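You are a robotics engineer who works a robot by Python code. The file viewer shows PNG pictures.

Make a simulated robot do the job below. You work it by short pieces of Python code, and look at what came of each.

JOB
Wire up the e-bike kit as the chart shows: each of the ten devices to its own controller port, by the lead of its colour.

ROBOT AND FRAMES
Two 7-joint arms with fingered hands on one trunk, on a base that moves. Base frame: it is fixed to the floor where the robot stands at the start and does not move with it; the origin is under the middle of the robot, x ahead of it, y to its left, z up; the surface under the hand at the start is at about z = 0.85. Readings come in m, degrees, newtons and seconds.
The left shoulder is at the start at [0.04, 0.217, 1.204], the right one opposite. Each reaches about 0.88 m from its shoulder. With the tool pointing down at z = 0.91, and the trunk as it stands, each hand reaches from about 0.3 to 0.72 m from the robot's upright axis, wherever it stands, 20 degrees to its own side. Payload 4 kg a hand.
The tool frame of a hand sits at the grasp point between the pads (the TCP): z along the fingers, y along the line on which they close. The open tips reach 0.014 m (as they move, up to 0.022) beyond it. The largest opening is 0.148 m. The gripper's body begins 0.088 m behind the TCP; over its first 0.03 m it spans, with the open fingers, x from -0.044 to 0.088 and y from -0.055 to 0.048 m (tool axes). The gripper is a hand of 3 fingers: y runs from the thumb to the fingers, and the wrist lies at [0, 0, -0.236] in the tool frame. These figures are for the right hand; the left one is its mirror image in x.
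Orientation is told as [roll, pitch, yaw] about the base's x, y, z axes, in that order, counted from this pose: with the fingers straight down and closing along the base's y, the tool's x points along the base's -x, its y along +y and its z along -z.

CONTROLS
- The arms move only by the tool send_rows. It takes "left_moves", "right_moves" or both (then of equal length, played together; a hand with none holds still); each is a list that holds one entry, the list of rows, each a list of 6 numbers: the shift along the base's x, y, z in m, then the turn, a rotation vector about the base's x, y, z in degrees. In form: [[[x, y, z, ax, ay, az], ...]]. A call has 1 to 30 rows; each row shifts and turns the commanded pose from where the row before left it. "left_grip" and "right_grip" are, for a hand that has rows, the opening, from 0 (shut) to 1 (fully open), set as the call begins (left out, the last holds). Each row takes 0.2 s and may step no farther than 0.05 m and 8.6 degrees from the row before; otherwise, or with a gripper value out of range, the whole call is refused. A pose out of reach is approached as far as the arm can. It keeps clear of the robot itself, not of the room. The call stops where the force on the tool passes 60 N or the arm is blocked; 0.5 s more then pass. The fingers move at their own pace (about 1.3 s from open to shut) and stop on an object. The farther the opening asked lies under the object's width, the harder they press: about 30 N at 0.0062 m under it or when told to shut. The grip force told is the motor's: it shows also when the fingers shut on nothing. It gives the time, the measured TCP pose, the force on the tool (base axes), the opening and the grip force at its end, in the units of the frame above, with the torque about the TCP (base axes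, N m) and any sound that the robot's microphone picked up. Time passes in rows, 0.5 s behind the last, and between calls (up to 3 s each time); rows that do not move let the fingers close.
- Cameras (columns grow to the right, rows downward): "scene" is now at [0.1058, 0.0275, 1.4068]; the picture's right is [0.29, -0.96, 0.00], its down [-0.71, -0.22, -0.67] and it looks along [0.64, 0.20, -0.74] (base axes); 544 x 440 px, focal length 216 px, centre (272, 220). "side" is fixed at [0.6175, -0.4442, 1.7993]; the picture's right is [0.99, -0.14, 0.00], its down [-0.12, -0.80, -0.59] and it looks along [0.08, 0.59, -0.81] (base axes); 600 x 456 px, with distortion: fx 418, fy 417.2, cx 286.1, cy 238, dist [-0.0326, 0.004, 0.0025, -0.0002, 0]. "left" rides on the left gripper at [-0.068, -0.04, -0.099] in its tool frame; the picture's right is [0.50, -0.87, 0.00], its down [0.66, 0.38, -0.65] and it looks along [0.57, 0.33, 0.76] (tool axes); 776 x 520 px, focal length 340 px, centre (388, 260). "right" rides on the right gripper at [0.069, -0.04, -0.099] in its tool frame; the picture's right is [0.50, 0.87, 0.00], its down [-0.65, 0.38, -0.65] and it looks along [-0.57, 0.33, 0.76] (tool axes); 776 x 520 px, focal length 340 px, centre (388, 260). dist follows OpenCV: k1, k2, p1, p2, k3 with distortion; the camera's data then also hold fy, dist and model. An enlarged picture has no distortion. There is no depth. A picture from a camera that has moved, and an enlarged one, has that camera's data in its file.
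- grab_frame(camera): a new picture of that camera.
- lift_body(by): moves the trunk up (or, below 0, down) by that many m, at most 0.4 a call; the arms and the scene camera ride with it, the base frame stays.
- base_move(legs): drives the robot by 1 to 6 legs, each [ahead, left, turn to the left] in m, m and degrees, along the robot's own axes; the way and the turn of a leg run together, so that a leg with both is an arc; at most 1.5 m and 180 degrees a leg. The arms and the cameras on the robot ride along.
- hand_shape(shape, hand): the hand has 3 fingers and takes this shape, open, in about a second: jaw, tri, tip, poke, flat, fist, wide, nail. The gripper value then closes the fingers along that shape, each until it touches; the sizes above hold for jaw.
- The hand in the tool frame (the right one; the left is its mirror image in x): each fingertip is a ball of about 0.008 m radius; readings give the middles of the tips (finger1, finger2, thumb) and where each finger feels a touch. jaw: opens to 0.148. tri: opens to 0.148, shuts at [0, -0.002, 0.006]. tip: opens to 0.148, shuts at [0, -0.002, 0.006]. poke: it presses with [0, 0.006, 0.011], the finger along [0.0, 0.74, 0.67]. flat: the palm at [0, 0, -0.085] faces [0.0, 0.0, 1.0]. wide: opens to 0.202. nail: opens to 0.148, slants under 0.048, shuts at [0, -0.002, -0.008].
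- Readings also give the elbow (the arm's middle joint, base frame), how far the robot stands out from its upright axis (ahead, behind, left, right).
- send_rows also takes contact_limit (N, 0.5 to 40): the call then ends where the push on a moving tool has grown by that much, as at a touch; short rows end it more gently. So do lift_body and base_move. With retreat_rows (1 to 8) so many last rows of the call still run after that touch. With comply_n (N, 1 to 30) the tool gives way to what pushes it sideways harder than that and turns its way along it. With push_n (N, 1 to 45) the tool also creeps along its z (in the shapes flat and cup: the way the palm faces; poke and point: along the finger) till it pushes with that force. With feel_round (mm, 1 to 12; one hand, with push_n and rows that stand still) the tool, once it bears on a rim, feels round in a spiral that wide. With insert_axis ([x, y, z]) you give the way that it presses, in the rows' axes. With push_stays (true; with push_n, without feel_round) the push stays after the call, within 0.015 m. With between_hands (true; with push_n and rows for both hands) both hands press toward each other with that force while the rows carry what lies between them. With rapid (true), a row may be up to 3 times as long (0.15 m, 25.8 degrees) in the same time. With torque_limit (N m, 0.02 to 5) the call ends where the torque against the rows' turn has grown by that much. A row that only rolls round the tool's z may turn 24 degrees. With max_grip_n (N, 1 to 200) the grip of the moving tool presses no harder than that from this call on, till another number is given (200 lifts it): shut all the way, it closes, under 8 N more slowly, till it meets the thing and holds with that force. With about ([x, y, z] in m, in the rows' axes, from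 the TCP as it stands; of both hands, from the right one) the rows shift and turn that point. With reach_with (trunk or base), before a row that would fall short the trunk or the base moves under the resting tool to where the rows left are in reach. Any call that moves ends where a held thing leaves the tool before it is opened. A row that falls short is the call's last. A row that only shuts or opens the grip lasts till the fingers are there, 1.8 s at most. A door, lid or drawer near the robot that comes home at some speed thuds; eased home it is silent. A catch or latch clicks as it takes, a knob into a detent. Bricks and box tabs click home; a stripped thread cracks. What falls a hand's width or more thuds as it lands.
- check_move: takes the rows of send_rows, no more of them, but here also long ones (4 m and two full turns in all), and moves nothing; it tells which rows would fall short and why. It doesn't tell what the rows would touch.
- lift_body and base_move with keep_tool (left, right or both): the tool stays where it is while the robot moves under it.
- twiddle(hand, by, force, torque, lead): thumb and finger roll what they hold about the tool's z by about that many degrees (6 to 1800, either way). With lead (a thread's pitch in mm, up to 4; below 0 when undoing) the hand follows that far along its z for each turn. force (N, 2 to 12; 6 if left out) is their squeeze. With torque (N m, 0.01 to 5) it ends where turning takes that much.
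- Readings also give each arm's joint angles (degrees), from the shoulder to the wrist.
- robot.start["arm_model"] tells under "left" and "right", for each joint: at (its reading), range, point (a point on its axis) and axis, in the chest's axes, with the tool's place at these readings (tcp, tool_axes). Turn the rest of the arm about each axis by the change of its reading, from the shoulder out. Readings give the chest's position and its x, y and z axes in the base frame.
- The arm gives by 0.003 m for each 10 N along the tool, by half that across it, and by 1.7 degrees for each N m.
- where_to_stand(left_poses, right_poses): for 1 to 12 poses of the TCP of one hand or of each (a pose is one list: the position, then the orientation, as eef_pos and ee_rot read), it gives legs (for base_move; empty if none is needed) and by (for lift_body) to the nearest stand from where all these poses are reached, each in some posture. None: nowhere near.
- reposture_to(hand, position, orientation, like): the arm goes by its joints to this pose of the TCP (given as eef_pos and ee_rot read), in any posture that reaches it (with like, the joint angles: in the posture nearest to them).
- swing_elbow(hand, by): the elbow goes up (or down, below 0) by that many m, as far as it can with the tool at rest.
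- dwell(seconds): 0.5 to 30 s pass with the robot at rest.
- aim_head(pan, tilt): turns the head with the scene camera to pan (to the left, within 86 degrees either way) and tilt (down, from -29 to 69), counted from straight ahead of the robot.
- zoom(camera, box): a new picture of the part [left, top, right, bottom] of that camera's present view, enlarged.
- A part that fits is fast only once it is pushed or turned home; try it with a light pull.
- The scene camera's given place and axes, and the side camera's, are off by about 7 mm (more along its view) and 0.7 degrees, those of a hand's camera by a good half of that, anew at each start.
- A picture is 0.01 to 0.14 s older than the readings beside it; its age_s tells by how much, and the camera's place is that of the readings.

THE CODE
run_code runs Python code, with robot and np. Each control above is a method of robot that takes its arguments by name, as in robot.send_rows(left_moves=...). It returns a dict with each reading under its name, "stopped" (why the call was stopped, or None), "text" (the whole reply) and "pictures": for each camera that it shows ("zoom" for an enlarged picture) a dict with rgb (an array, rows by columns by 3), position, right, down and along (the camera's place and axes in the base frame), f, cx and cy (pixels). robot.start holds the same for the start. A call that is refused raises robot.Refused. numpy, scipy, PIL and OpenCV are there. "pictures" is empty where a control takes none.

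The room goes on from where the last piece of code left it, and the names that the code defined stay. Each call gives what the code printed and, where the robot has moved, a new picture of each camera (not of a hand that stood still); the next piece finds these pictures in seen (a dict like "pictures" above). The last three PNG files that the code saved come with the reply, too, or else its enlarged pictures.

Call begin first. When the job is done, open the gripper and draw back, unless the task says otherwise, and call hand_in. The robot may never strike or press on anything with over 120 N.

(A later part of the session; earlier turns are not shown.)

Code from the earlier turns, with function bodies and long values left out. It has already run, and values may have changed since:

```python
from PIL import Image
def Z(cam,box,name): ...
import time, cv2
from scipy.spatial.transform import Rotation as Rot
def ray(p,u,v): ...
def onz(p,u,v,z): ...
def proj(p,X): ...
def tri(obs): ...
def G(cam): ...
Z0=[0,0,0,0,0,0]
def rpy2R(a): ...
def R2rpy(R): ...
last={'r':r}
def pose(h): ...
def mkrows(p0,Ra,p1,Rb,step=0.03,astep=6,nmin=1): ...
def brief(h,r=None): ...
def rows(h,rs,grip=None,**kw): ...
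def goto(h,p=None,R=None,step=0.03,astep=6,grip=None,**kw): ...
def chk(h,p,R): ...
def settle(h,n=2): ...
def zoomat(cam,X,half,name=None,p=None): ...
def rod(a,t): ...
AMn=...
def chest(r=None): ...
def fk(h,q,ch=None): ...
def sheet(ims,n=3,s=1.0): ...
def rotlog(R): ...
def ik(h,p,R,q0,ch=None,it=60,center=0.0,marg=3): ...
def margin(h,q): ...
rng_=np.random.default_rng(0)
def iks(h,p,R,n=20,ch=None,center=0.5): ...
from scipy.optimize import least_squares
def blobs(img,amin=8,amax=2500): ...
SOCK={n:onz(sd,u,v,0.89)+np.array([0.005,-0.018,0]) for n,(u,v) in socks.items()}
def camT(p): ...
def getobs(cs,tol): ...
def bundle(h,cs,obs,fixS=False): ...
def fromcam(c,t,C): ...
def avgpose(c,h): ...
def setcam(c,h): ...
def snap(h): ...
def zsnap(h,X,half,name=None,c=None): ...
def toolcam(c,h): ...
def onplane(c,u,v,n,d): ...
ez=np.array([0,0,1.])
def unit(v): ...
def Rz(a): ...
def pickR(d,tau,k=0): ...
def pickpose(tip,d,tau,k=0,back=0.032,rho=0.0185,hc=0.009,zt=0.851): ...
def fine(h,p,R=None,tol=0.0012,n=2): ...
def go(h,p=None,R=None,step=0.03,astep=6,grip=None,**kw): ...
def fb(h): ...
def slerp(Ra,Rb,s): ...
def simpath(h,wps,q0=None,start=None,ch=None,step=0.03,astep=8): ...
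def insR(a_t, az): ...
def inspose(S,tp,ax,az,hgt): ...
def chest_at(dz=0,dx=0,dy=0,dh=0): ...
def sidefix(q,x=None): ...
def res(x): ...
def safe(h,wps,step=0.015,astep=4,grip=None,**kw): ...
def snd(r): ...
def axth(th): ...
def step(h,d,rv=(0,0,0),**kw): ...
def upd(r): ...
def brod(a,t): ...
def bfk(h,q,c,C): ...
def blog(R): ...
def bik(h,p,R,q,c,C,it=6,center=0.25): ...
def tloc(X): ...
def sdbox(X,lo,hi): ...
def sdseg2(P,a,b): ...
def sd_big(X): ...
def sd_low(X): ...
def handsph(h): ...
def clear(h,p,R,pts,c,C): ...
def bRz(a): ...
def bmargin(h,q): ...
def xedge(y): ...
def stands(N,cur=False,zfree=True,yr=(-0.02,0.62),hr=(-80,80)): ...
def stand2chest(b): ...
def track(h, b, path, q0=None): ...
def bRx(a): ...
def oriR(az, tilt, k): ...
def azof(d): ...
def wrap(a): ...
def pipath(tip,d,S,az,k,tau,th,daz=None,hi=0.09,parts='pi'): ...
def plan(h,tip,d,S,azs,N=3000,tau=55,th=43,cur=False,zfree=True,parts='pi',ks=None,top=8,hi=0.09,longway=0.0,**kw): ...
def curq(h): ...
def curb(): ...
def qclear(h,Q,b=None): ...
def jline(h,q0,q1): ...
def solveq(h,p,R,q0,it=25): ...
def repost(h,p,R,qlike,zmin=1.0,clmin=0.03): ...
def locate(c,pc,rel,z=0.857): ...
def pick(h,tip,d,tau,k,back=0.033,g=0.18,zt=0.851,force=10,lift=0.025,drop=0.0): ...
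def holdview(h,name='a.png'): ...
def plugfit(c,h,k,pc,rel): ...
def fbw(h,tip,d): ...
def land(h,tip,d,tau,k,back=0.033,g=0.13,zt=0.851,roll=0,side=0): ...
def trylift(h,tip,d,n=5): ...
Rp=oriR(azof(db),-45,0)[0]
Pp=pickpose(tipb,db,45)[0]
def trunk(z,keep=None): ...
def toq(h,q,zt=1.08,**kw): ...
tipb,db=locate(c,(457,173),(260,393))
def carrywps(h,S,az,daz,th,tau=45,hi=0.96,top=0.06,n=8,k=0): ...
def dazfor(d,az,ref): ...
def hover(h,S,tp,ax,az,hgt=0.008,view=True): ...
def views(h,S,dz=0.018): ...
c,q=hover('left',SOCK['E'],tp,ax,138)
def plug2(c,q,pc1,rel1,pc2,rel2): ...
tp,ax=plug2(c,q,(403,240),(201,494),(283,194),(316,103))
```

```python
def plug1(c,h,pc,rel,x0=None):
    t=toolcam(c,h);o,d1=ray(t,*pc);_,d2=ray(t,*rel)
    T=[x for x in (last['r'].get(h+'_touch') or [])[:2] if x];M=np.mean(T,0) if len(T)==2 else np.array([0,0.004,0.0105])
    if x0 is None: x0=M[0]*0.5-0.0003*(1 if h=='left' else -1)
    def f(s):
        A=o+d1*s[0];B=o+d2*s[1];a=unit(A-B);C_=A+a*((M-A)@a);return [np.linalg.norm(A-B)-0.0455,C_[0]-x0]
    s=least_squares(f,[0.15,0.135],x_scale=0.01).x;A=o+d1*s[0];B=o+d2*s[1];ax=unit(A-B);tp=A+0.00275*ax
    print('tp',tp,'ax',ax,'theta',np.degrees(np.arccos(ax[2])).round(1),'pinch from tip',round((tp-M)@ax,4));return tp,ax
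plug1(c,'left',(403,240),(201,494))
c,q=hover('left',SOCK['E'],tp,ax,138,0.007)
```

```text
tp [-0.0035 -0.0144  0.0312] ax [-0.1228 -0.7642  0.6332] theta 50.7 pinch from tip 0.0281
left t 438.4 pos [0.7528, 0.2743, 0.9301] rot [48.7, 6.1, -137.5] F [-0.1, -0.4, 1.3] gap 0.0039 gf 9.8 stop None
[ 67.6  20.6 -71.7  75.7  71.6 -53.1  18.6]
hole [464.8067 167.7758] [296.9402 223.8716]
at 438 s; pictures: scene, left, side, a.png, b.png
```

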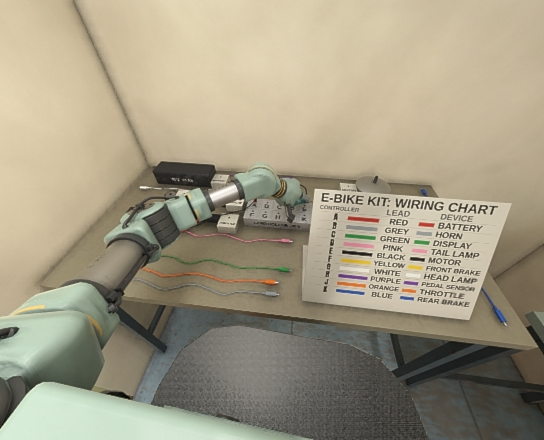

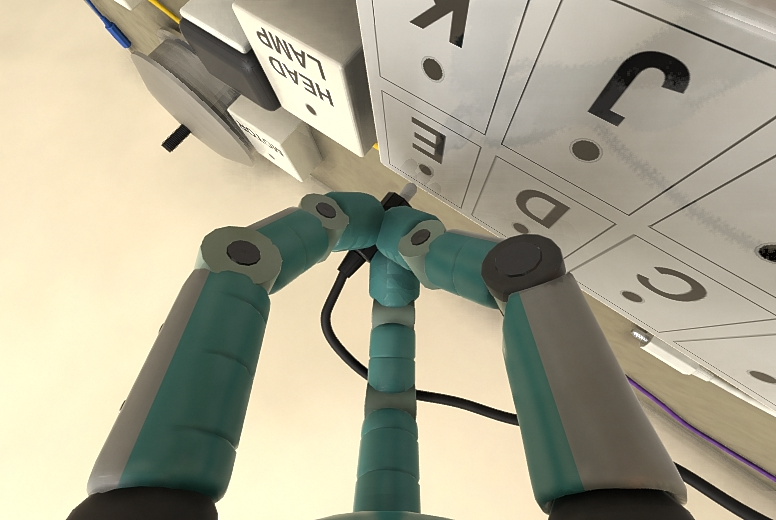

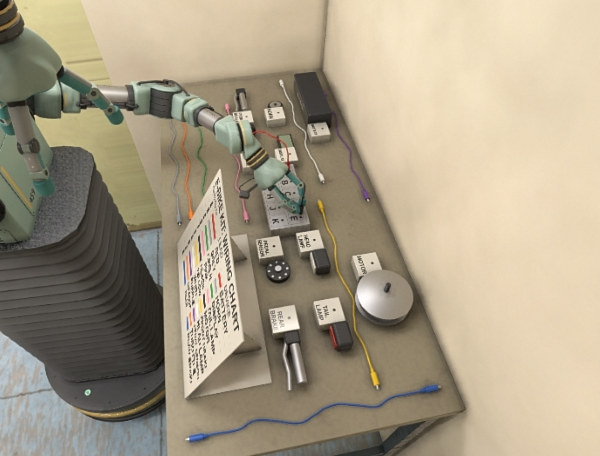

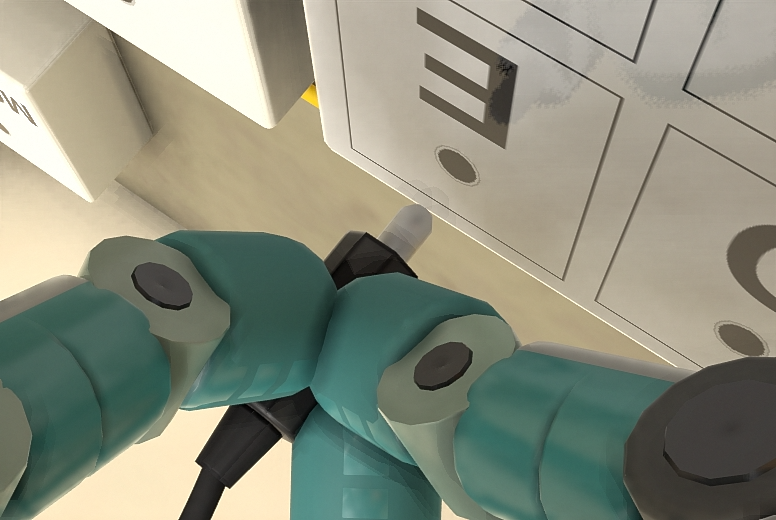

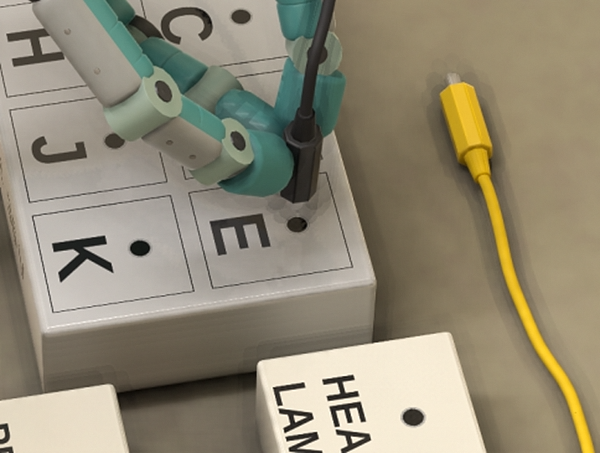

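```python
def holepix(c,S):
    uv=proj(c,S);B=blobs(c['rgb'],100,4000)
    if len(B)==0: print('no hole blob');return uv
    d=np.linalg.norm(B[:,:2]-uv,axis=1);j=d.argmin()
    if d[j]>25: print('no hole blob near');return uv
    return B[j,:2]
def align(h,c,S,tp,ax,hole=None):
    hole=holepix(c,S) if hole is None else hole
    Hh=onz(c,*hole,S[2]);tw=c['P']+c['R']@tp;aw=c['R']@ax
    rv=np.cross(aw,-ez);Q=Rot.from_rotvec(rv).as_matrix()
    tgt=np.array([Hh[0],Hh[1],tw[2]]);dP=(tgt-Q@(tw-c['P']))-c['P']
    print('hole px',np.round(hole,1),'vs map',Hh-S,'tip-hole',tw-Hh,'tilt',np.degrees(rv).round(1))
    n=int(max(1,np.ceil(np.degrees(np.linalg.norm(rv))/3),np.ceil(np.linalg.norm(dP)/0.004)))
    rows(h,[list(map(float,np.r_[dP/n,np.degrees(rv)/n]))]*n+[Z0]*2)
    return tw[2]-S[2]+ (pose(h)[0][2]-c['P'][2]-dP[2])*0
def sink(h,S,tp,hgt,lim=3.5,deep=0.008):
    n=int(np.ceil((hgt+deep)/0.0015))
    r=upd(robot.send_rows(**{h+'_moves':[[[0,0,-0.0015,0,0,0]]*n]},contact_limit=lim))
    r2=upd(robot.dwell(seconds=0.5));P,R=pose(h)
    print('stop',(r['stopped'] or '')[:70],'tip rel',P+R@tp-S,'F',r2[h+'_mean force']);fb(h)
tp,ax=plug1(c,'left',(415,221),(214,475))
hg=align('left',c,SOCK['E'],tp,ax)
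sink('left',SOCK['E'],tp,hg)
c,q=views('left',SOCK['E'])
```

```text
tp [-0.0036 -0.0144  0.0309] ax [-0.1204 -0.7592  0.6396] theta 50.2 pinch from tip 0.0286
no hole blob
hole px [464.8 167.8] vs map [0. 0. 0.] tip-hole [ 0.0001 -0.0009  0.0081] tilt [-0.3 -1.3  0. ]
stop stopped in row 11 (left hand): the force on the tool changed by as muc tip rel [-0.0008  0.0009 -0.0042] F [-0.53, -0.05, -0.93]
  gap 0.0036 gf 9.5 F [-0.4, 0.0, 0.8] tips [[-0.0089, 0.0045, 0.0059], [0.0109, 0.0013, 0.005], [-0.0002, -0.0041, 0.0042]] touch [[-0.0048, 0.0051, 0.0102], [0.006, 0.0035, 0.0103], None]
hole [465.7932 163.7535] [296.9402 223.8716]
at 442 s; pictures: scene, left, side, a.png, b.png
```

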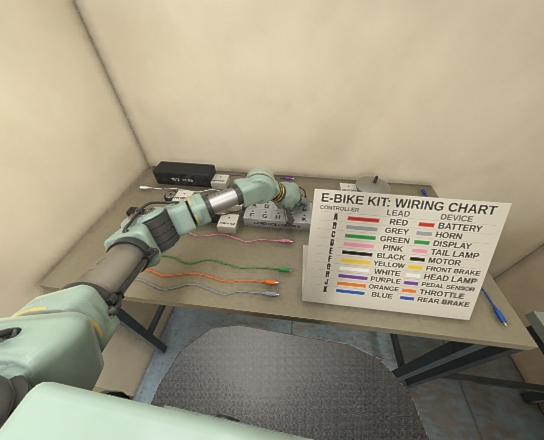

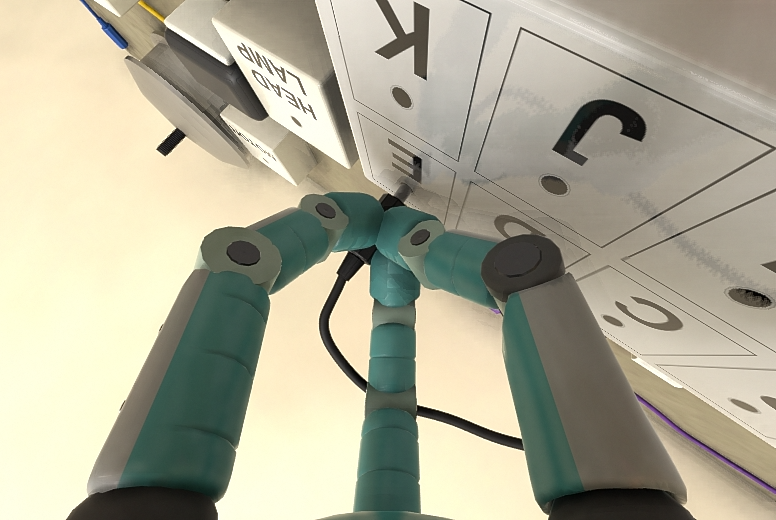

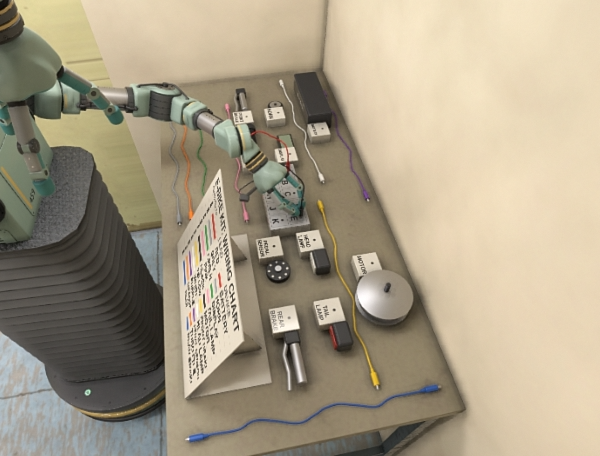

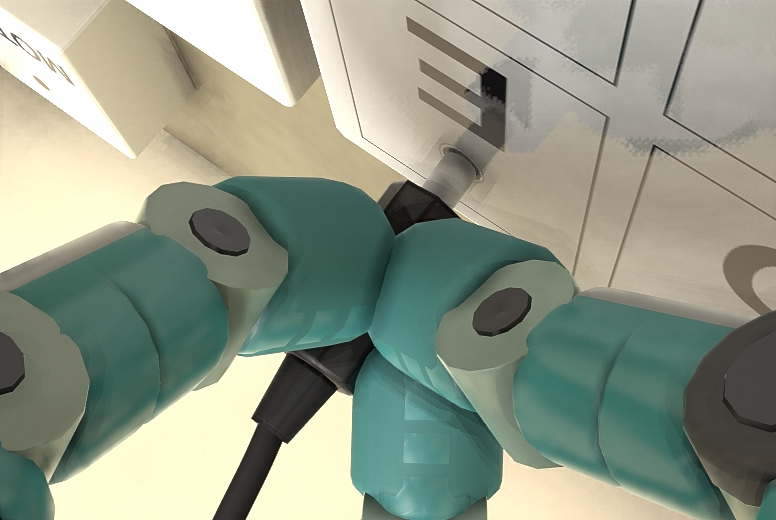

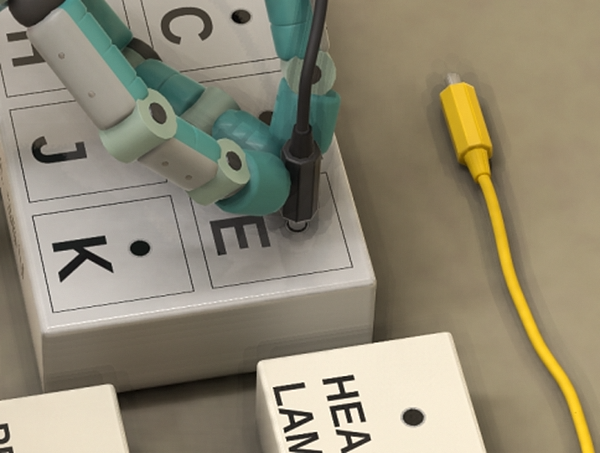

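```python
def press(h,lim=2.8,n=6,d=(0,0,-0.001)):
    for i in range(n):
        F=step(h,d)
        if F[2]>lim: break
def regrip_pose(S,az,th=18,hgt=0.0245):
    R=oriR(az,th,0)[0];W=np.array([np.cos(np.radians(az)),np.sin(np.radians(az)),0])
    return np.array(S)+[0,0,hgt]+0.0012*W-R@np.array([0,0,0.007]),R
def release(h,S,az,th=18,g=0.16):
    rows(h,[[0,0,0.001,0,0,0]]+[Z0]*2,grip=0.12);rows(h,[[0,0,0.002,0,0,0]]*2+[Z0],grip=g)
    Pg,Rg=regrip_pose(S,az,th)
    safe(h,[(Pg,Rg)],step=0.003,astep=3);fine(h,Pg,Rg,tol=0.0008);brief(h);fb(h)
step('left',[-0.0008,0,-0.001]);press('left')
q1=sidefix(zoomat('side',SOCK['E']+[0,0,0.018],35,'c.png'))
release('left',SOCK['E'],138)
c,q=views('left',SOCK['E'])
```

```text
[0.7503, 0.2766, 0.9175] [49.9, 6.8, -137.4] [-0.12, 0.42, 2.24] [0.01, -0.05, 0.01] [] []
[0.7503, 0.2771, 0.9175] [49.9, 6.8, -137.4] [0.1, 0.54, 2.88] [-0.02, -0.05, 0.02] [] []
left t 452.1 pos [0.7602, 0.2674, 0.9227] rot [18.1, 0.1, -131.8] F [0.6, 0.0, -0.7] gap 0.0241 gf 0.0 stop None
  gap 0.0241 gf 0.0 F [0.6, 0.0, -0.7] tips [[-0.017, 0.0101, 0.0065], [0.0166, 0.01, 0.0065], [0.0002, -0.0203, 0.0055]] touch None
hole [423.5449 177.5439] [296.9402 223.8716]
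at 452 s; pictures: scene, left, side, c.png, a.png, b.png
```

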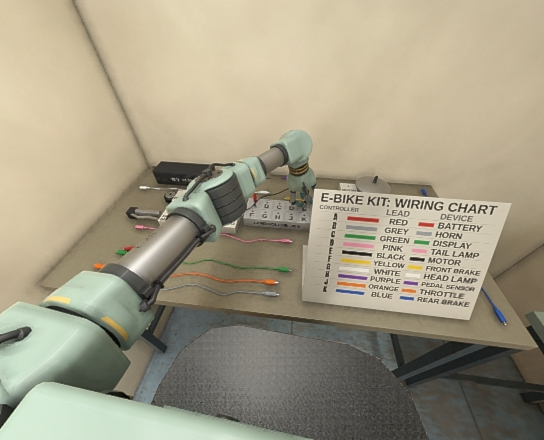

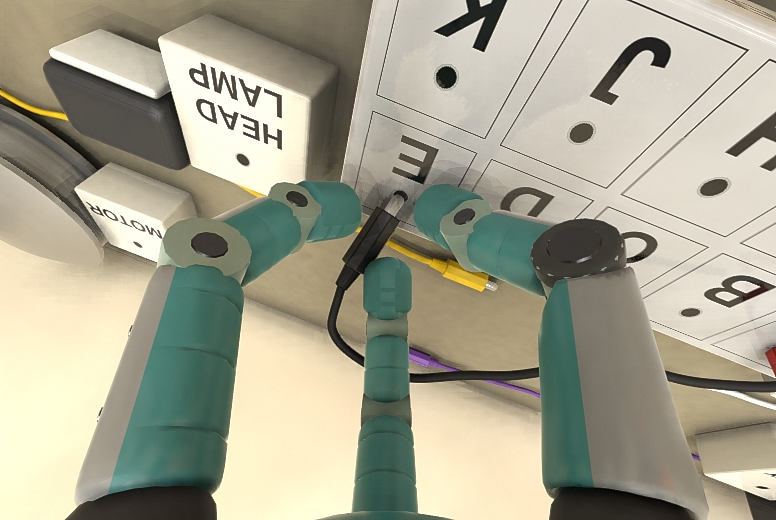

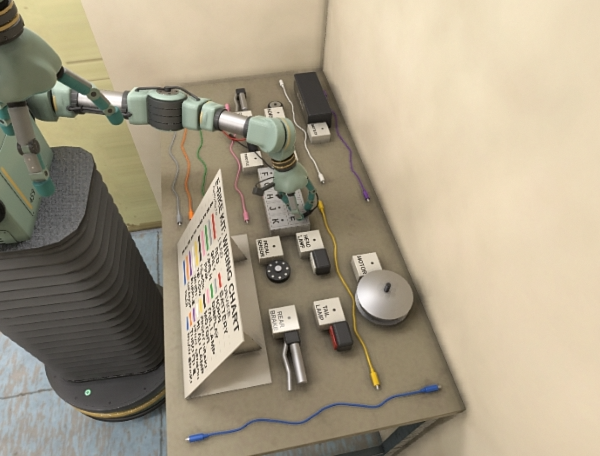

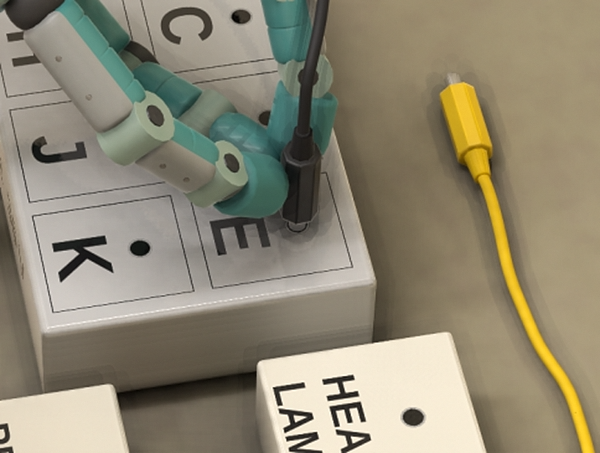

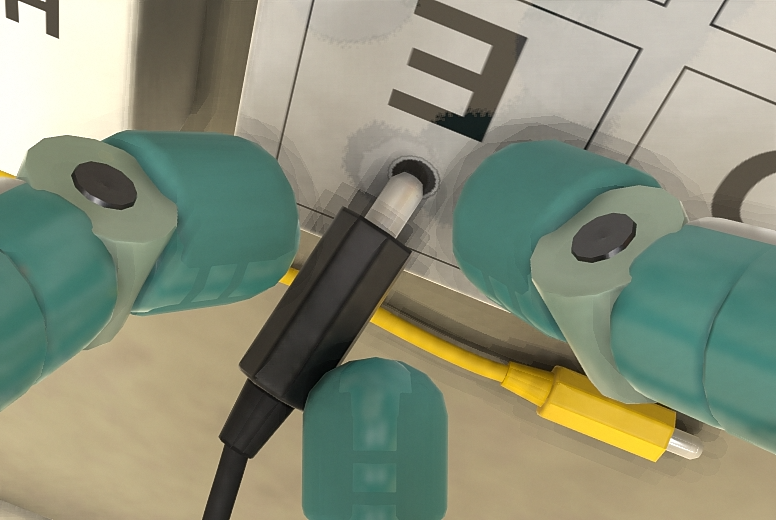

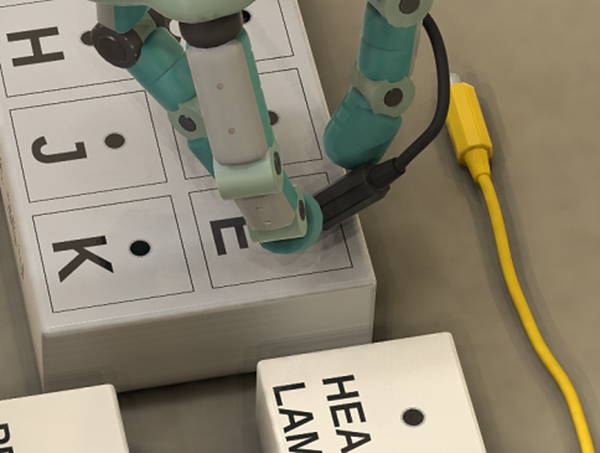

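```python
B,e=tri([(c,236,446),(q,398,166)]);print(B-SOCK['E'],e)
o,d1=ray(c,403,190)
for s in np.arange(0.14,0.16,0.002): 
    A=o+d1*s;print(round(s,3),A-SOCK['E'],np.linalg.norm(A-B).round(4))
q2=sidefix(zoomat('side',SOCK['E']+[-0.05,0.2,0.02],110,'b.png'))
q3=zoomat('scene',SOCK['E']+[-0.05,0.1,0.02],70,'a.png')
```

```text
[ 0.0298 -0.0099  0.0358] [0.0001, 0.0001]
0.14 [-0.0043 -0.0022  0.0089] 0.0441
0.142 [-0.0029 -0.0021  0.0074] 0.044
0.144 [-0.0016 -0.0021  0.0059] 0.044
0.146 [-0.0002 -0.0021  0.0044] 0.0441
0.148 [ 0.0011 -0.0021  0.003 ] 0.0443
0.15 [ 0.0024 -0.002   0.0015] 0.0446
0.152 [ 0.0038 -0.002  -0.    ] 0.0449
0.154 [ 0.0051 -0.002  -0.0015] 0.0454
0.156 [ 0.0065 -0.002  -0.003 ] 0.0459
0.158 [ 0.0078 -0.0019 -0.0045] 0.0465
at 452 s; pictures: b.png, a.png
```

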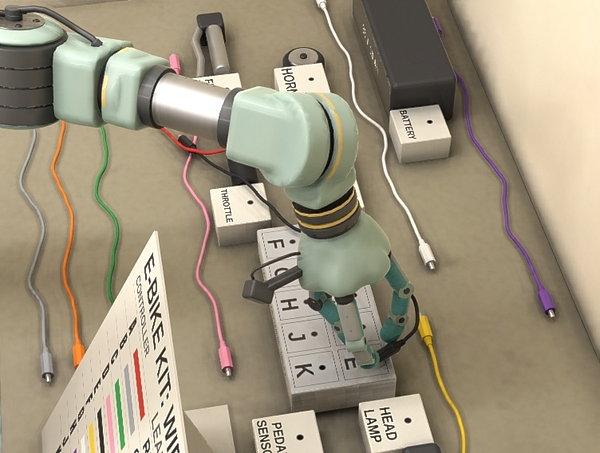

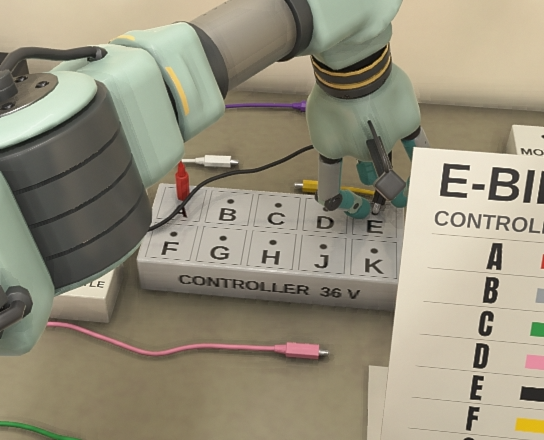

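```python
A=o+d1*0.148;aw=unit(A-B);P0,Ra=pose('left');print('axis in tool',Ra.T@aw,'pin',Ra.T@(A-P0),'rel',Ra.T@(B-P0))
Gm=A-aw*0.025
dl=Gm-(P0+Ra@np.array([0,0.005,0.008]));print(dl,Ra.T@dl)
rows('left',[list(map(float,np.r_[dl/4,0,0,0]))]*4+[Z0]*2)
c,q=views('left',SOCK['E'])
```

```text
axis in tool [-0.3009 -0.8011  0.5174] pin [-0.0013 -0.0034  0.0288] rel [0.0121 0.0321 0.0059]
[ 0.0143 -0.0043 -0.0039] [0.0063 0.0117 0.0079]
hole [422.0677 175.9001] [296.9402 223.8716]
at 453 s; pictures: scene, left, side, a.png, b.png
```

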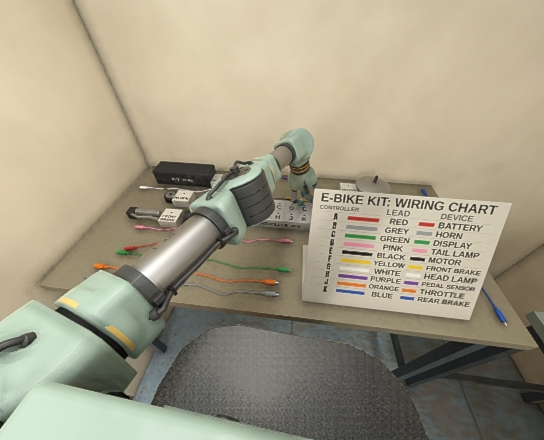

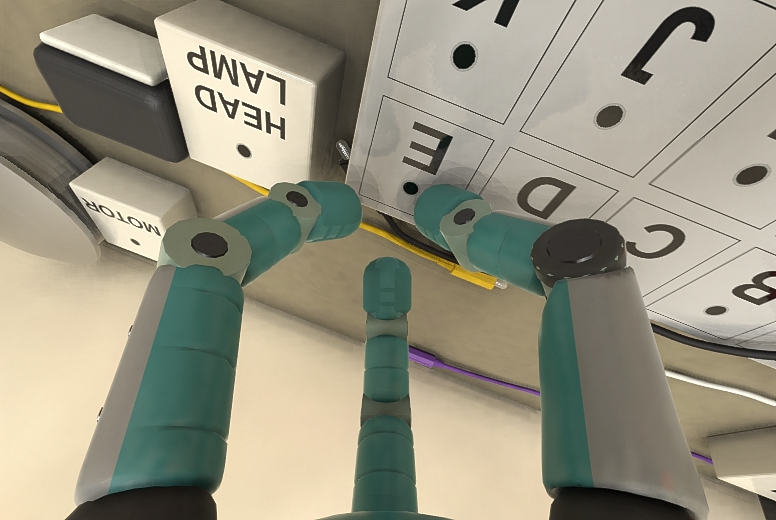

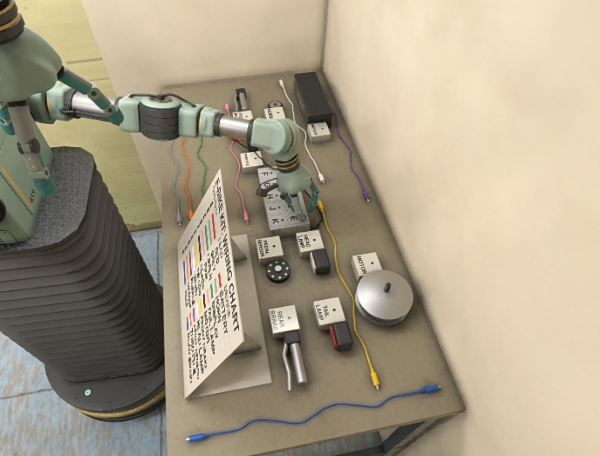

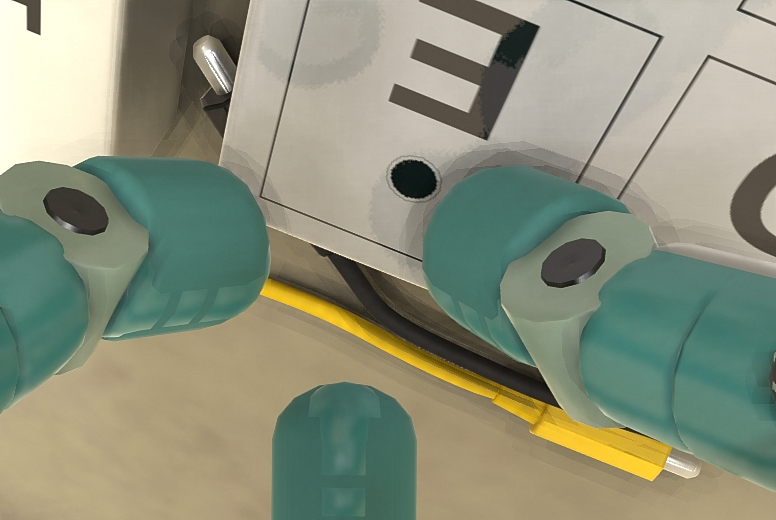

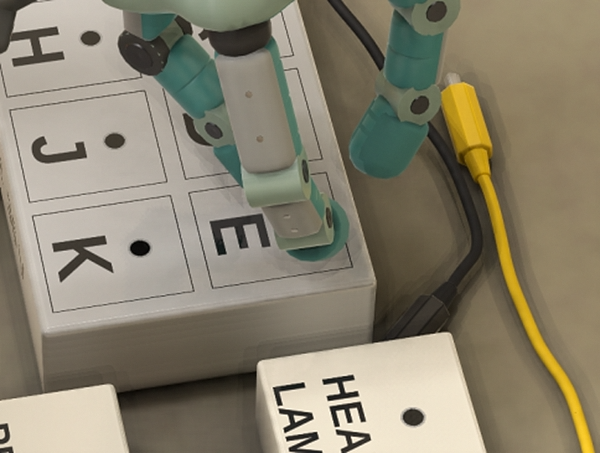

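```python
P0,Ra=pose('left')
safe('left',[(P0+[-0.01,0.02,0.06],Ra),([0.70,0.45,1.12],oriR(160,35,0)[0])],step=0.02,astep=5);rows('left',[Z0]*3,grip=1.0);brief('left')
def over(name='a.png'):
    q1=sidefix(robot.zoom(camera='side',box=[160,70,400,252])['pictures']['zoom']);q2=sidefix(robot.zoom(camera='side',box=[215,170,455,352])['pictures']['zoom'])
    Image.fromarray(cv2.resize(np.hstack([q1['rgb'],q2['rgb']]),None,fx=1.5,fy=1.5,interpolation=cv2.INTER_CUBIC)).save(name);return q1,q2
q1,q2=over()
```

```text
left t 460.0 pos [0.6989, 0.4516, 1.119] rot [34.8, 0.2, -110.0] F [-0.2, 0.3, -0.1] gap 0.1477 gf 0.0 stop None
at 460 s; pictures: scene, left, side, a.png
```

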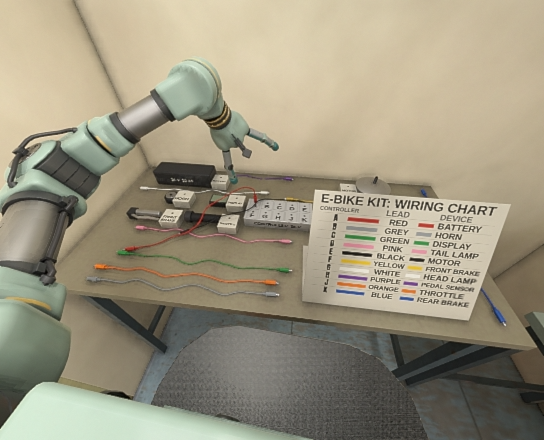

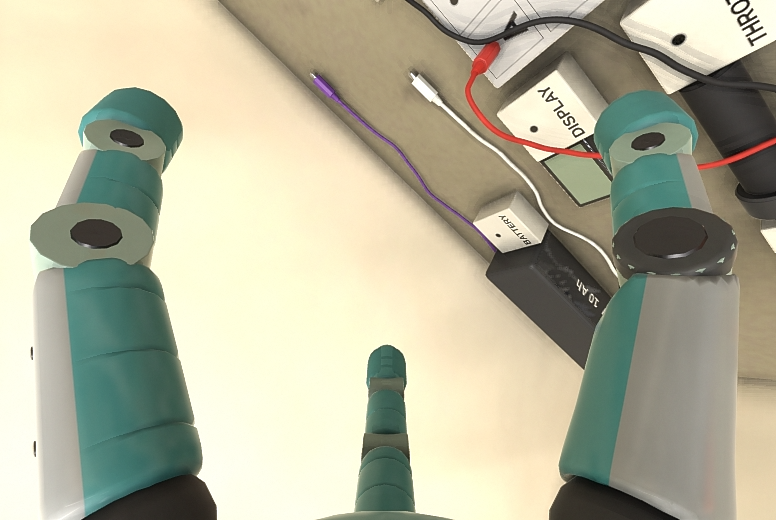

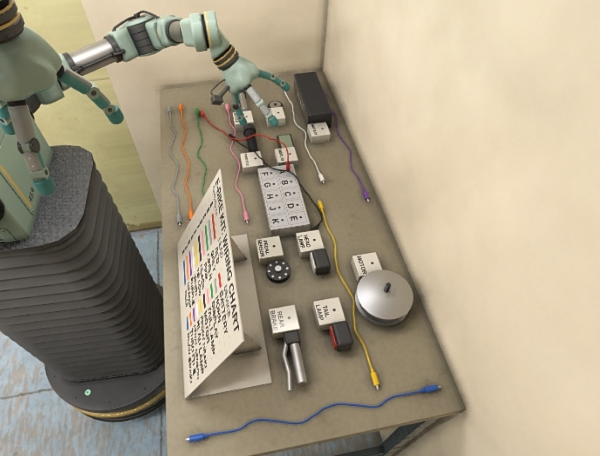

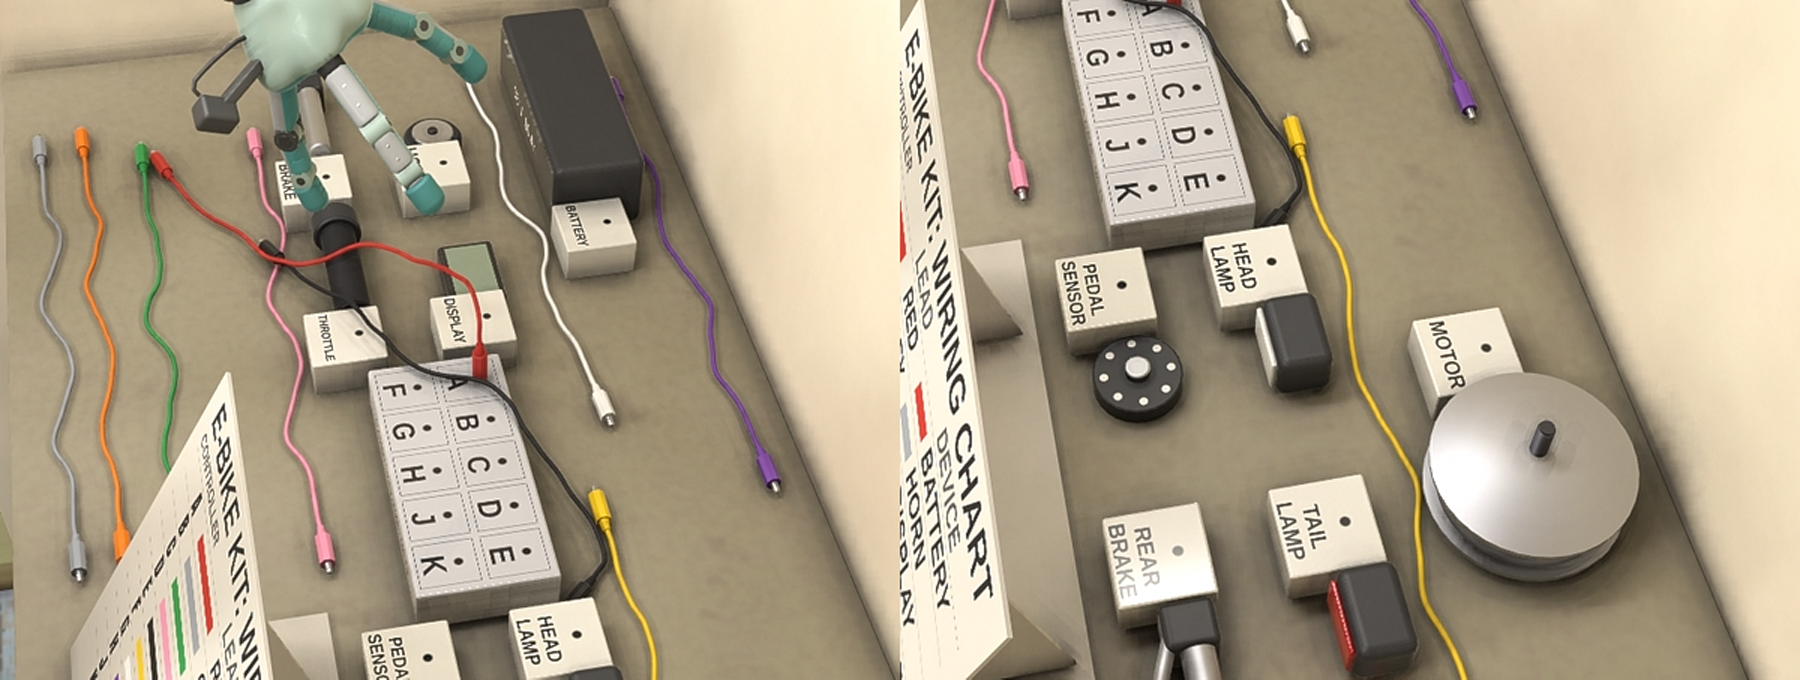

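```python
q=sidefix(zoomat('side',[0.52,0.78,0.857],45,'b.png'))
tipr=onz(q1,150/1.5,150/1.5,0.857);dr=unit(tipr-onz(q1,170/1.5,181/1.5,0.857));print(tipr,azof(dr))
def pipath(tip,d,S,az,k,tau,th,daz=None,hi=0.09,parts='pi'):
    N=len(az);a0=azof(d);Pp=pickpose(tip,d,tau)[0];one=np.ones((N,1))
    daz=wrap(az-a0) if daz is None else daz
    Rp=oriR(np.full(N,a0),-tau,k);Ri=oriR(az,th,k)
    W=np.c_[np.cos(np.radians(az)),np.sin(np.radians(az)),np.zeros(N)]
    Pi=S+[0,0,0.03]+W*0.014
    path=[]
    if 'p' in parts: path+=[(one*(Pp+[0,0,0.08]),Rp),(one*Pp,Rp),(one*(Pp+[0,0,0.04]),Rp),(one*(Pp+[0,0,hi]),Rp)]
    if parts=='pi':
        n=12
        for i in range(1,n):
            s=i/n;path.append(((Pp+[0,0,hi])*(1-s)+(Pi+[0,0,0.06])*s,oriR(a0+daz*s,-tau+(th+tau)*s,k)))
    if 'i' in parts:
        path+=[(Pi+[0,0,0.06],Ri),(Pi,Ri)]
        for t in [(th+26)/2,26]: path.append((S+[0,0,0.027]+W*0.004,oriR(az,t,k)))
        path.append((S+[0,0,0.08]+W*0.02,oriR(az,30,k)))
    return path
KS={'left':[0],'right':[0]}
o3=plan('left',tipr,dr,SOCK['battery'],range(150,290,10),tau=48,th=50,N=6000);o4=plan('right',tipr,dr,SOCK['battery'],range(150,290,10),tau=48,th=50,N=6000)
```

```text
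[0.4918 0.8361 0.857 ] 109.26556099037296
left feasible 202
0 b [  0.08   0.27 -74.02   1.23] az 180.0 k 0.0 daz 71 mg 33 cl 0.05 [119.  89.  85. 100. 104.  22. -24.] [124.  90.  92.  70. 113.  74.  47.]
1 b [  0.06   0.35 -39.57   1.32] az 200.0 k 0.0 daz 91 mg 32 cl 0.059 [  26.   98.  -82.  111.   98. -102.   27.] [ 32.  72. -61.  74.  36. -56. 113.]
2 b [  0.07   0.26 -43.8    1.27] az 210.0 k 0.0 daz 101 mg 28 cl 0.061 [  36.  113. -101.  107.   91.  -83.    7.] [ 45.  87. -84.  76.  44. -53. 122.]
3 b [  0.05   0.3  -32.28   1.24] az 180.0 k 0.0 daz 71 mg 28 cl 0.05 [  44.  101.  -81.  110.  107. -122.   21.] [ 37.  77. -58.  72.  52. -32.  63.]
4 b [  0.06   0.31 -41.8    1.25] az 220.0 k 0.0 daz 111 mg 28 cl 0.061 [ 23. 111. -82. 116.  98. -93.  17.] [ 36.  76. -55.  76.  53. -82. 123.]
5 b [  0.07   0.3  -46.18   1.25] az 210.0 k 0.0 daz 101 mg 27 cl 0.061 [ 32. 115. -97. 116.  93. -86.  15.] [ 43.  89. -80.  84.  47. -62. 128.]
6 b [  0.04   0.34 -62.73   1.12] az 150.0 k 0.0 daz 41 mg 26 cl 0.041 [136.  52.  82. 118.  31.   6.  46.] [125.  73.  91.  62.  85.  93.  39.]
7 b [  0.07   0.5  -32.13   1.3 ] az 190.0 k 0.0 daz 81 mg 25 cl 0.043 [  78.   71. -117.  117.  128. -134.   63.] [ 51.  54. -71.  76.  36. -69. 107.]
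right feasible 99
0 b [-0.01  0.6  64.23  1.27] az 180.0 k 0.0 daz 71 mg 28 cl 0.05 [ 31.  91. -65. 115. 126. -20. 129.] [ 36.  80. -65.  75.  43. -55. 110.]
1 b [-0.04  0.61 75.08  1.08] az 150.0 k 0.0 daz 41 mg 19 cl 0.03 [  28.  128.  -61.  120.  -10.   35. -104.] [ -28.  119.  -30.   70. -114.   58.  -88.]
2 b [ 0.07  0.47 41.48  1.06] az 170.0 k 0.0 daz 61 mg 19 cl 0.026 [  92.   40.  -84.  106. -100.   58.  -18.] [ 108.   30. -126.   68. -142.   85. -106.]
3 b [ 0.03  0.52 56.96  1.26] az 150.0 k 0.0 daz 41 mg 17 cl 0.03 [  65.   69.  -89.  114. -107.   31.  -19.] [  84.   44. -127.   53. -145.   81.  -86.]
4 b [ 0.06  0.43 63.22  1.29] az 150.0 k 0.0 daz 41 mg 16 cl 0.03 [  60.   63.  -85.  108. -121.   31.   -4.] [  79.   40. -125.   44. -141.   83.  -85.]
5 b [ 0.06  0.53 54.52  1.27] az 150.0 k 0.0 daz 41 mg 15 cl 0.03 [  53.   65.  -75.  117. -117.   38.  -16.] [  85.   43. -129.   60. -147.   84.  -81.]
6 b [ 0.06  0.53 52.7   1.16] az 150.0 k 0.0 daz 41 mg 15 cl 0.03 [  81.   66.  -90.  123. -110.   43.  -10.] [ 100.   44. -131.   70. -148.   95.  -90.]
7 b [ 0.06  0.43 57.19  1.08] az 170.0 k 0.0 daz 61 mg 14 cl 0.035 [ 99.  59. -97. 112. -99.  48. -10.] [ 110.   50. -130.   77. -150.   89. -103.]
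at 460 s; pictures: b.png
```

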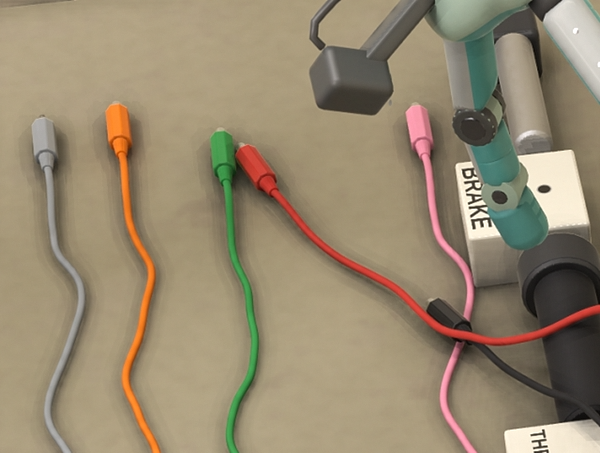

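```python
def basego(b,clmin=0.04,keep=None):
    b0=curb();b1=np.r_[b[:3],b0[3]]
    if np.linalg.norm((b1-b0)[:2])<0.015 and abs(b1[2]-b0[2])<3: return
    B=b0+(b1-b0)*np.linspace(0,1,15)[:,None]
    for h in ['left','right']:
        if keep==h: continue
        cl,p,_,_=qclear(h,np.tile(curq(h),(15,1)),B);print(h,'cl',cl.min().round(3),'z',p[:,2].min().round(3))
        if cl.min()<clmin: raise Exception('base path not clear for '+h)
    def leg(bt,turn):
        b0=curb();v=Rz(-b0[2])@np.r_[(bt-b0)[:2],0];return [float(v[0]),float(v[1]),float(turn)]
    kw={'keep_tool':keep} if keep else {}
    legs=[leg(b1,0)] if np.linalg.norm((b1-b0)[:2])>0.008 else []
    if abs(b1[2]-b0[2])>1: legs.append([0,0,float(b1[2]-b0[2])])
    for h in ['left','right']:
        if keep==h: continue
        B=np.vstack([b0+np.r_[(b1-b0)[:2],0,0]*np.linspace(0,1,10)[:,None],np.r_[b1[:2],b0[2:]]+np.r_[0,0,b1[2]-b0[2],0]*np.linspace(0,1,15)[:,None]])
        if qclear(h,np.tile(curq(h),(len(B),1)),B)[0].min()<clmin: raise Exception('legs not clear for '+h)
    r=upd(robot.base_move(legs=legs,**kw));print('base',curb(),r['stopped'])
    if r['stopped']: raise Exception(r['stopped'])
def prepare(pl,**kw):
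    h=pl['h'];trunk(1.34);basego(pl['b']);toq(h,pl['Q'][0],**kw);trunk(pl['b'][3],h)
pl=o3[1]
upd(robot.hand_shape(shape='jaw',hand='left'));rows('left',[Z0]*3,grip=0.19)
prepare(pl)
upd(robot.aim_head(pan=50,tilt=42))
dr=np.array([np.cos(np.radians(114)),np.sin(np.radians(114)),0])
Pp=pickpose(tipr,dr,48,back=0.06)[0];Rp=oriR(114,-48,0)[0]
safe('left',[(Pp+[0,0,0.08],Rp),(Pp+[0,0,0.025],Rp)],astep=7);print(curq('left'))
c=zsnap('left',tipr-dr*0.03,170,'a.png')
```

```text
trunk [0.055, 0.2777, 1.3309] None
left cl 0.15 z 1.251
right cl 0.144 z 1.555
base [  0.0626   0.3436 -39.5      1.3309] None
repost [ 90.  38. -69.  94. 101. -98.  64.] -> [  4. 117. -59. 121. 107. -93.  19.] e 0.0 cl 0.018 zmin 0.958
Traceback (most recent call last):
  File "code75", line 25, in <module>
    prepare(pl)
    ~~~~~~~^^^^
  File "code75", line 22, in prepare
    h=pl['h'];trunk(1.34);basego(pl['b']);toq(h,pl['Q'][0],**kw);trunk(pl['b'][3],h)
                                          ~~~^^^^^^^^^^^^^^^^^^^
  File "code63", line 11, in toq
    return repost(h,p+[0,0,up],R,q1,**kw)
  File "code52", line 16, in repost
    if e>0.003 or cl<clmin or zm<zmin: raise Exception('joint line not clear')
                                       ^^^^^^^^^^^^^^^^^^^^^^^^^^^^^^^^^^^^^^^
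Exception: joint line not clear
at 469 s; pictures: scene, right, left, side
```

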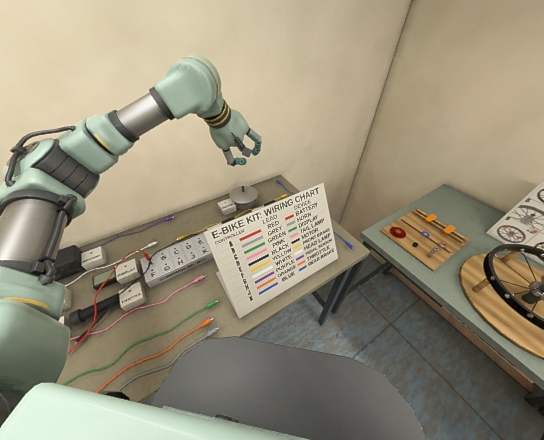

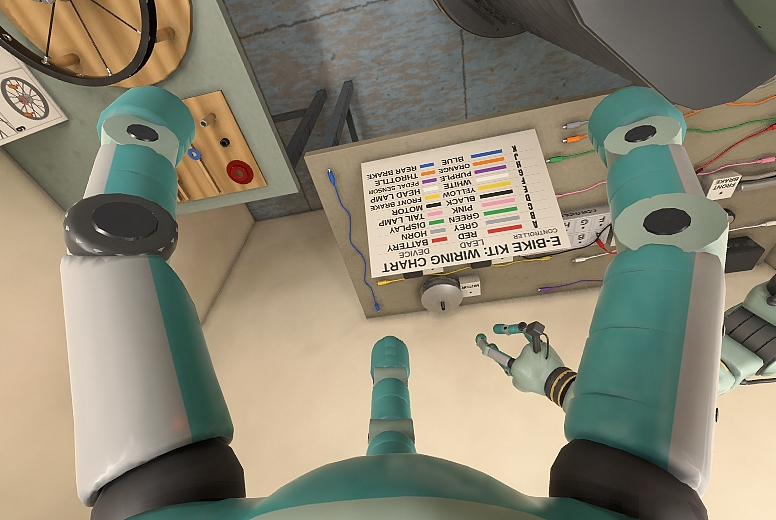

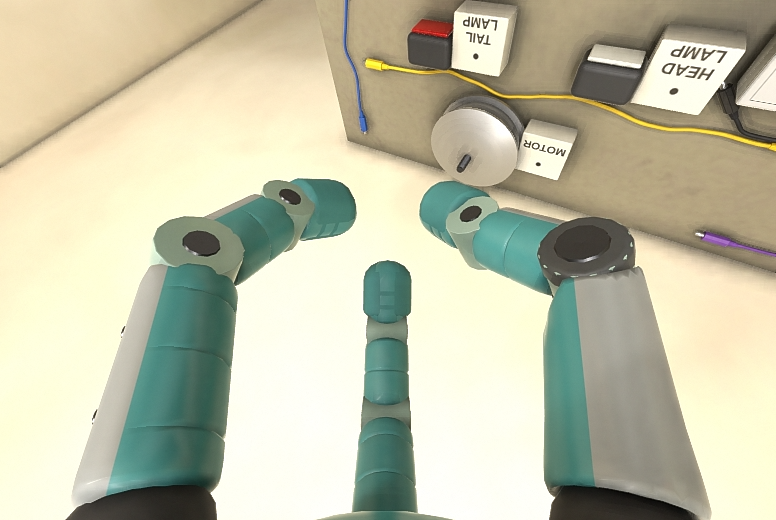

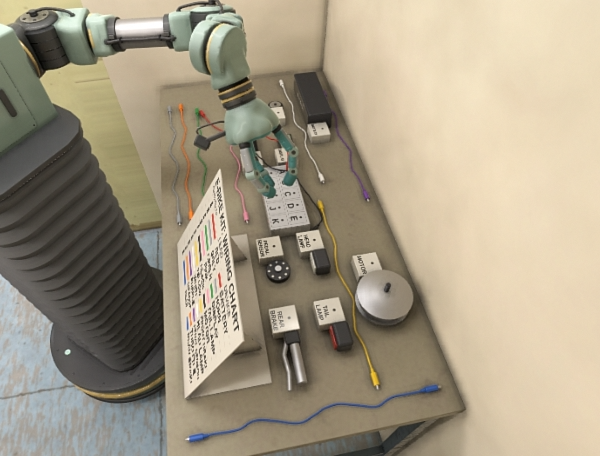

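```python
def fkq(h,q):
    c_,C_=stand2chest(curb()[None]);p,R,_,_=bfk(h,np.array(q,float)[None],c_,C_);return p[0],R[0]
def segscore(h,A,B,zfloor):
    n=14;s=np.linspace(0,1,n)[None,:,None];Q=(A[:,None]+(B-A)[:,None]*s).reshape(-1,7)
    cl,p,R,pts=qclear(h,Q);cl=cl.reshape(-1,n);p=p.reshape(-1,n,3)
    oth=fk('right' if h=='left' else 'left',curq('right' if h=='left' else 'left'));O=np.vstack([oth[0],oth[2][[3,5]],(oth[2][3]+oth[2][5])/2])
    mine=np.concatenate([p.reshape(-1,1,3),pts[:,[3,5]]],1);do=(np.linalg.norm(mine[:,:,None]-O[None,None],axis=-1).min((1,2))-0.17).reshape(-1,n)
    line=p[:,:1]+(p[:,-1:]-p[:,:1])*s;dev=np.linalg.norm(p-line,axis=-1).max(1)
    sink=np.minimum(p[:,0,2],p[:,-1,2])-p[:,:,2].min(1)
    return np.minimum.reduce([cl.min(1),do.min(1),p[:,:,2].min(1)-zfloor+0.04,0.23-dev,0.085-sink])
def transit(h,qg,zfloor=1.04,need=0.04):
    q0=curq(h);qg=np.array(qg,float);m=AMn[h]
    zfloor=min(zfloor,pose(h)[0][2]-0.015,fkq(h,qg)[0][2]-0.015)
    best=(segscore(h,q0[None],qg[None],zfloor)[0],[qg])
    for nv in [1,2,3]:
        if best[0]>=need: break
        N=1500;base=[q0+(qg-q0)*(i+1)/(nv+1) for i in range(nv)];sig=30;cur=np.array(base)
        for it in range(5):
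            Vs=np.clip(cur[None]+rng_.normal(size=(N,nv,7))*sig*rng_.uniform(0.1,1,(N,1,1)),m['rg'][:,0]+8,m['rg'][:,1]-8);Vs[0]=cur
            pts_=[np.tile(q0,(N,1))]+[Vs[:,i] for i in range(nv)]+[np.tile(qg,(N,1))]
            sc=np.minimum.reduce([segscore(h,pts_[i],pts_[i+1],zfloor) for i in range(nv+1)])
            L=sum(np.abs(pts_[i+1]-pts_[i]).sum(1) for i in range(nv+1));j=(np.minimum(sc,0.055)-L*1e-5).argmax();cur=Vs[j];sig*=0.7
            if sc[j]>best[0]: best=(sc[j],list(cur)+[qg])
            if best[0]>=need+0.01: break
    print('transit score',round(best[0],3),[q.round(0).tolist() for q in best[1]])
    if best[0]<need-0.012: raise Exception('no transit')
    for q in best[1]:
        p,R=fkq(h,q)
        r=upd(robot.reposture_to(hand=h,position=list(map(float,p)),orientation=list(map(float,R2rpy(R))),like=list(map(float,q))))
        if r['stopped']: raise Exception(r['stopped'])
        if np.abs(curq(h)-q).max()>25: raise Exception('posture differs '+str(curq(h)))
def toq(h,q,zt=1.08,**kw):
    p,R=fkq(h,q)
    for up in np.linspace(max(0,zt-p[2]),0,5):
        q1,e=solveq(h,p+[0,0,up],R,q)
        if e<0.002 and margin(h,q1).min()>8: break
    transit(h,q1,**kw)
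prepare(pl)
upd(robot.aim_head(pan=50,tilt=42))
dr=np.array([np.cos(np.radians(114)),np.sin(np.radians(114)),0])
Pp=pickpose(tipr,dr,48,back=0.06)[0];Rp=oriR(114,-48,0)[0]
safe('left',[(Pp+[0,0,0.08],Rp),(Pp+[0,0,0.025],Rp)],astep=7);print(curq('left'))
c=zsnap('left',tipr-dr*0.03,170,'a.png')
```

```text
transit score 0.058 [[49.0, 99.0, -59.0, 106.0, 101.0, -99.0, 21.0], [12.0, 115.0, -63.0, 121.0, 108.0, -100.0, 21.0]]
trunk [0.0627, 0.3476, 1.3164] None
[  -1.3   87.1  -50.9  101.2  101.2 -106.8   30.6]
at 480 s; pictures: scene, right, left, side, a.png
```

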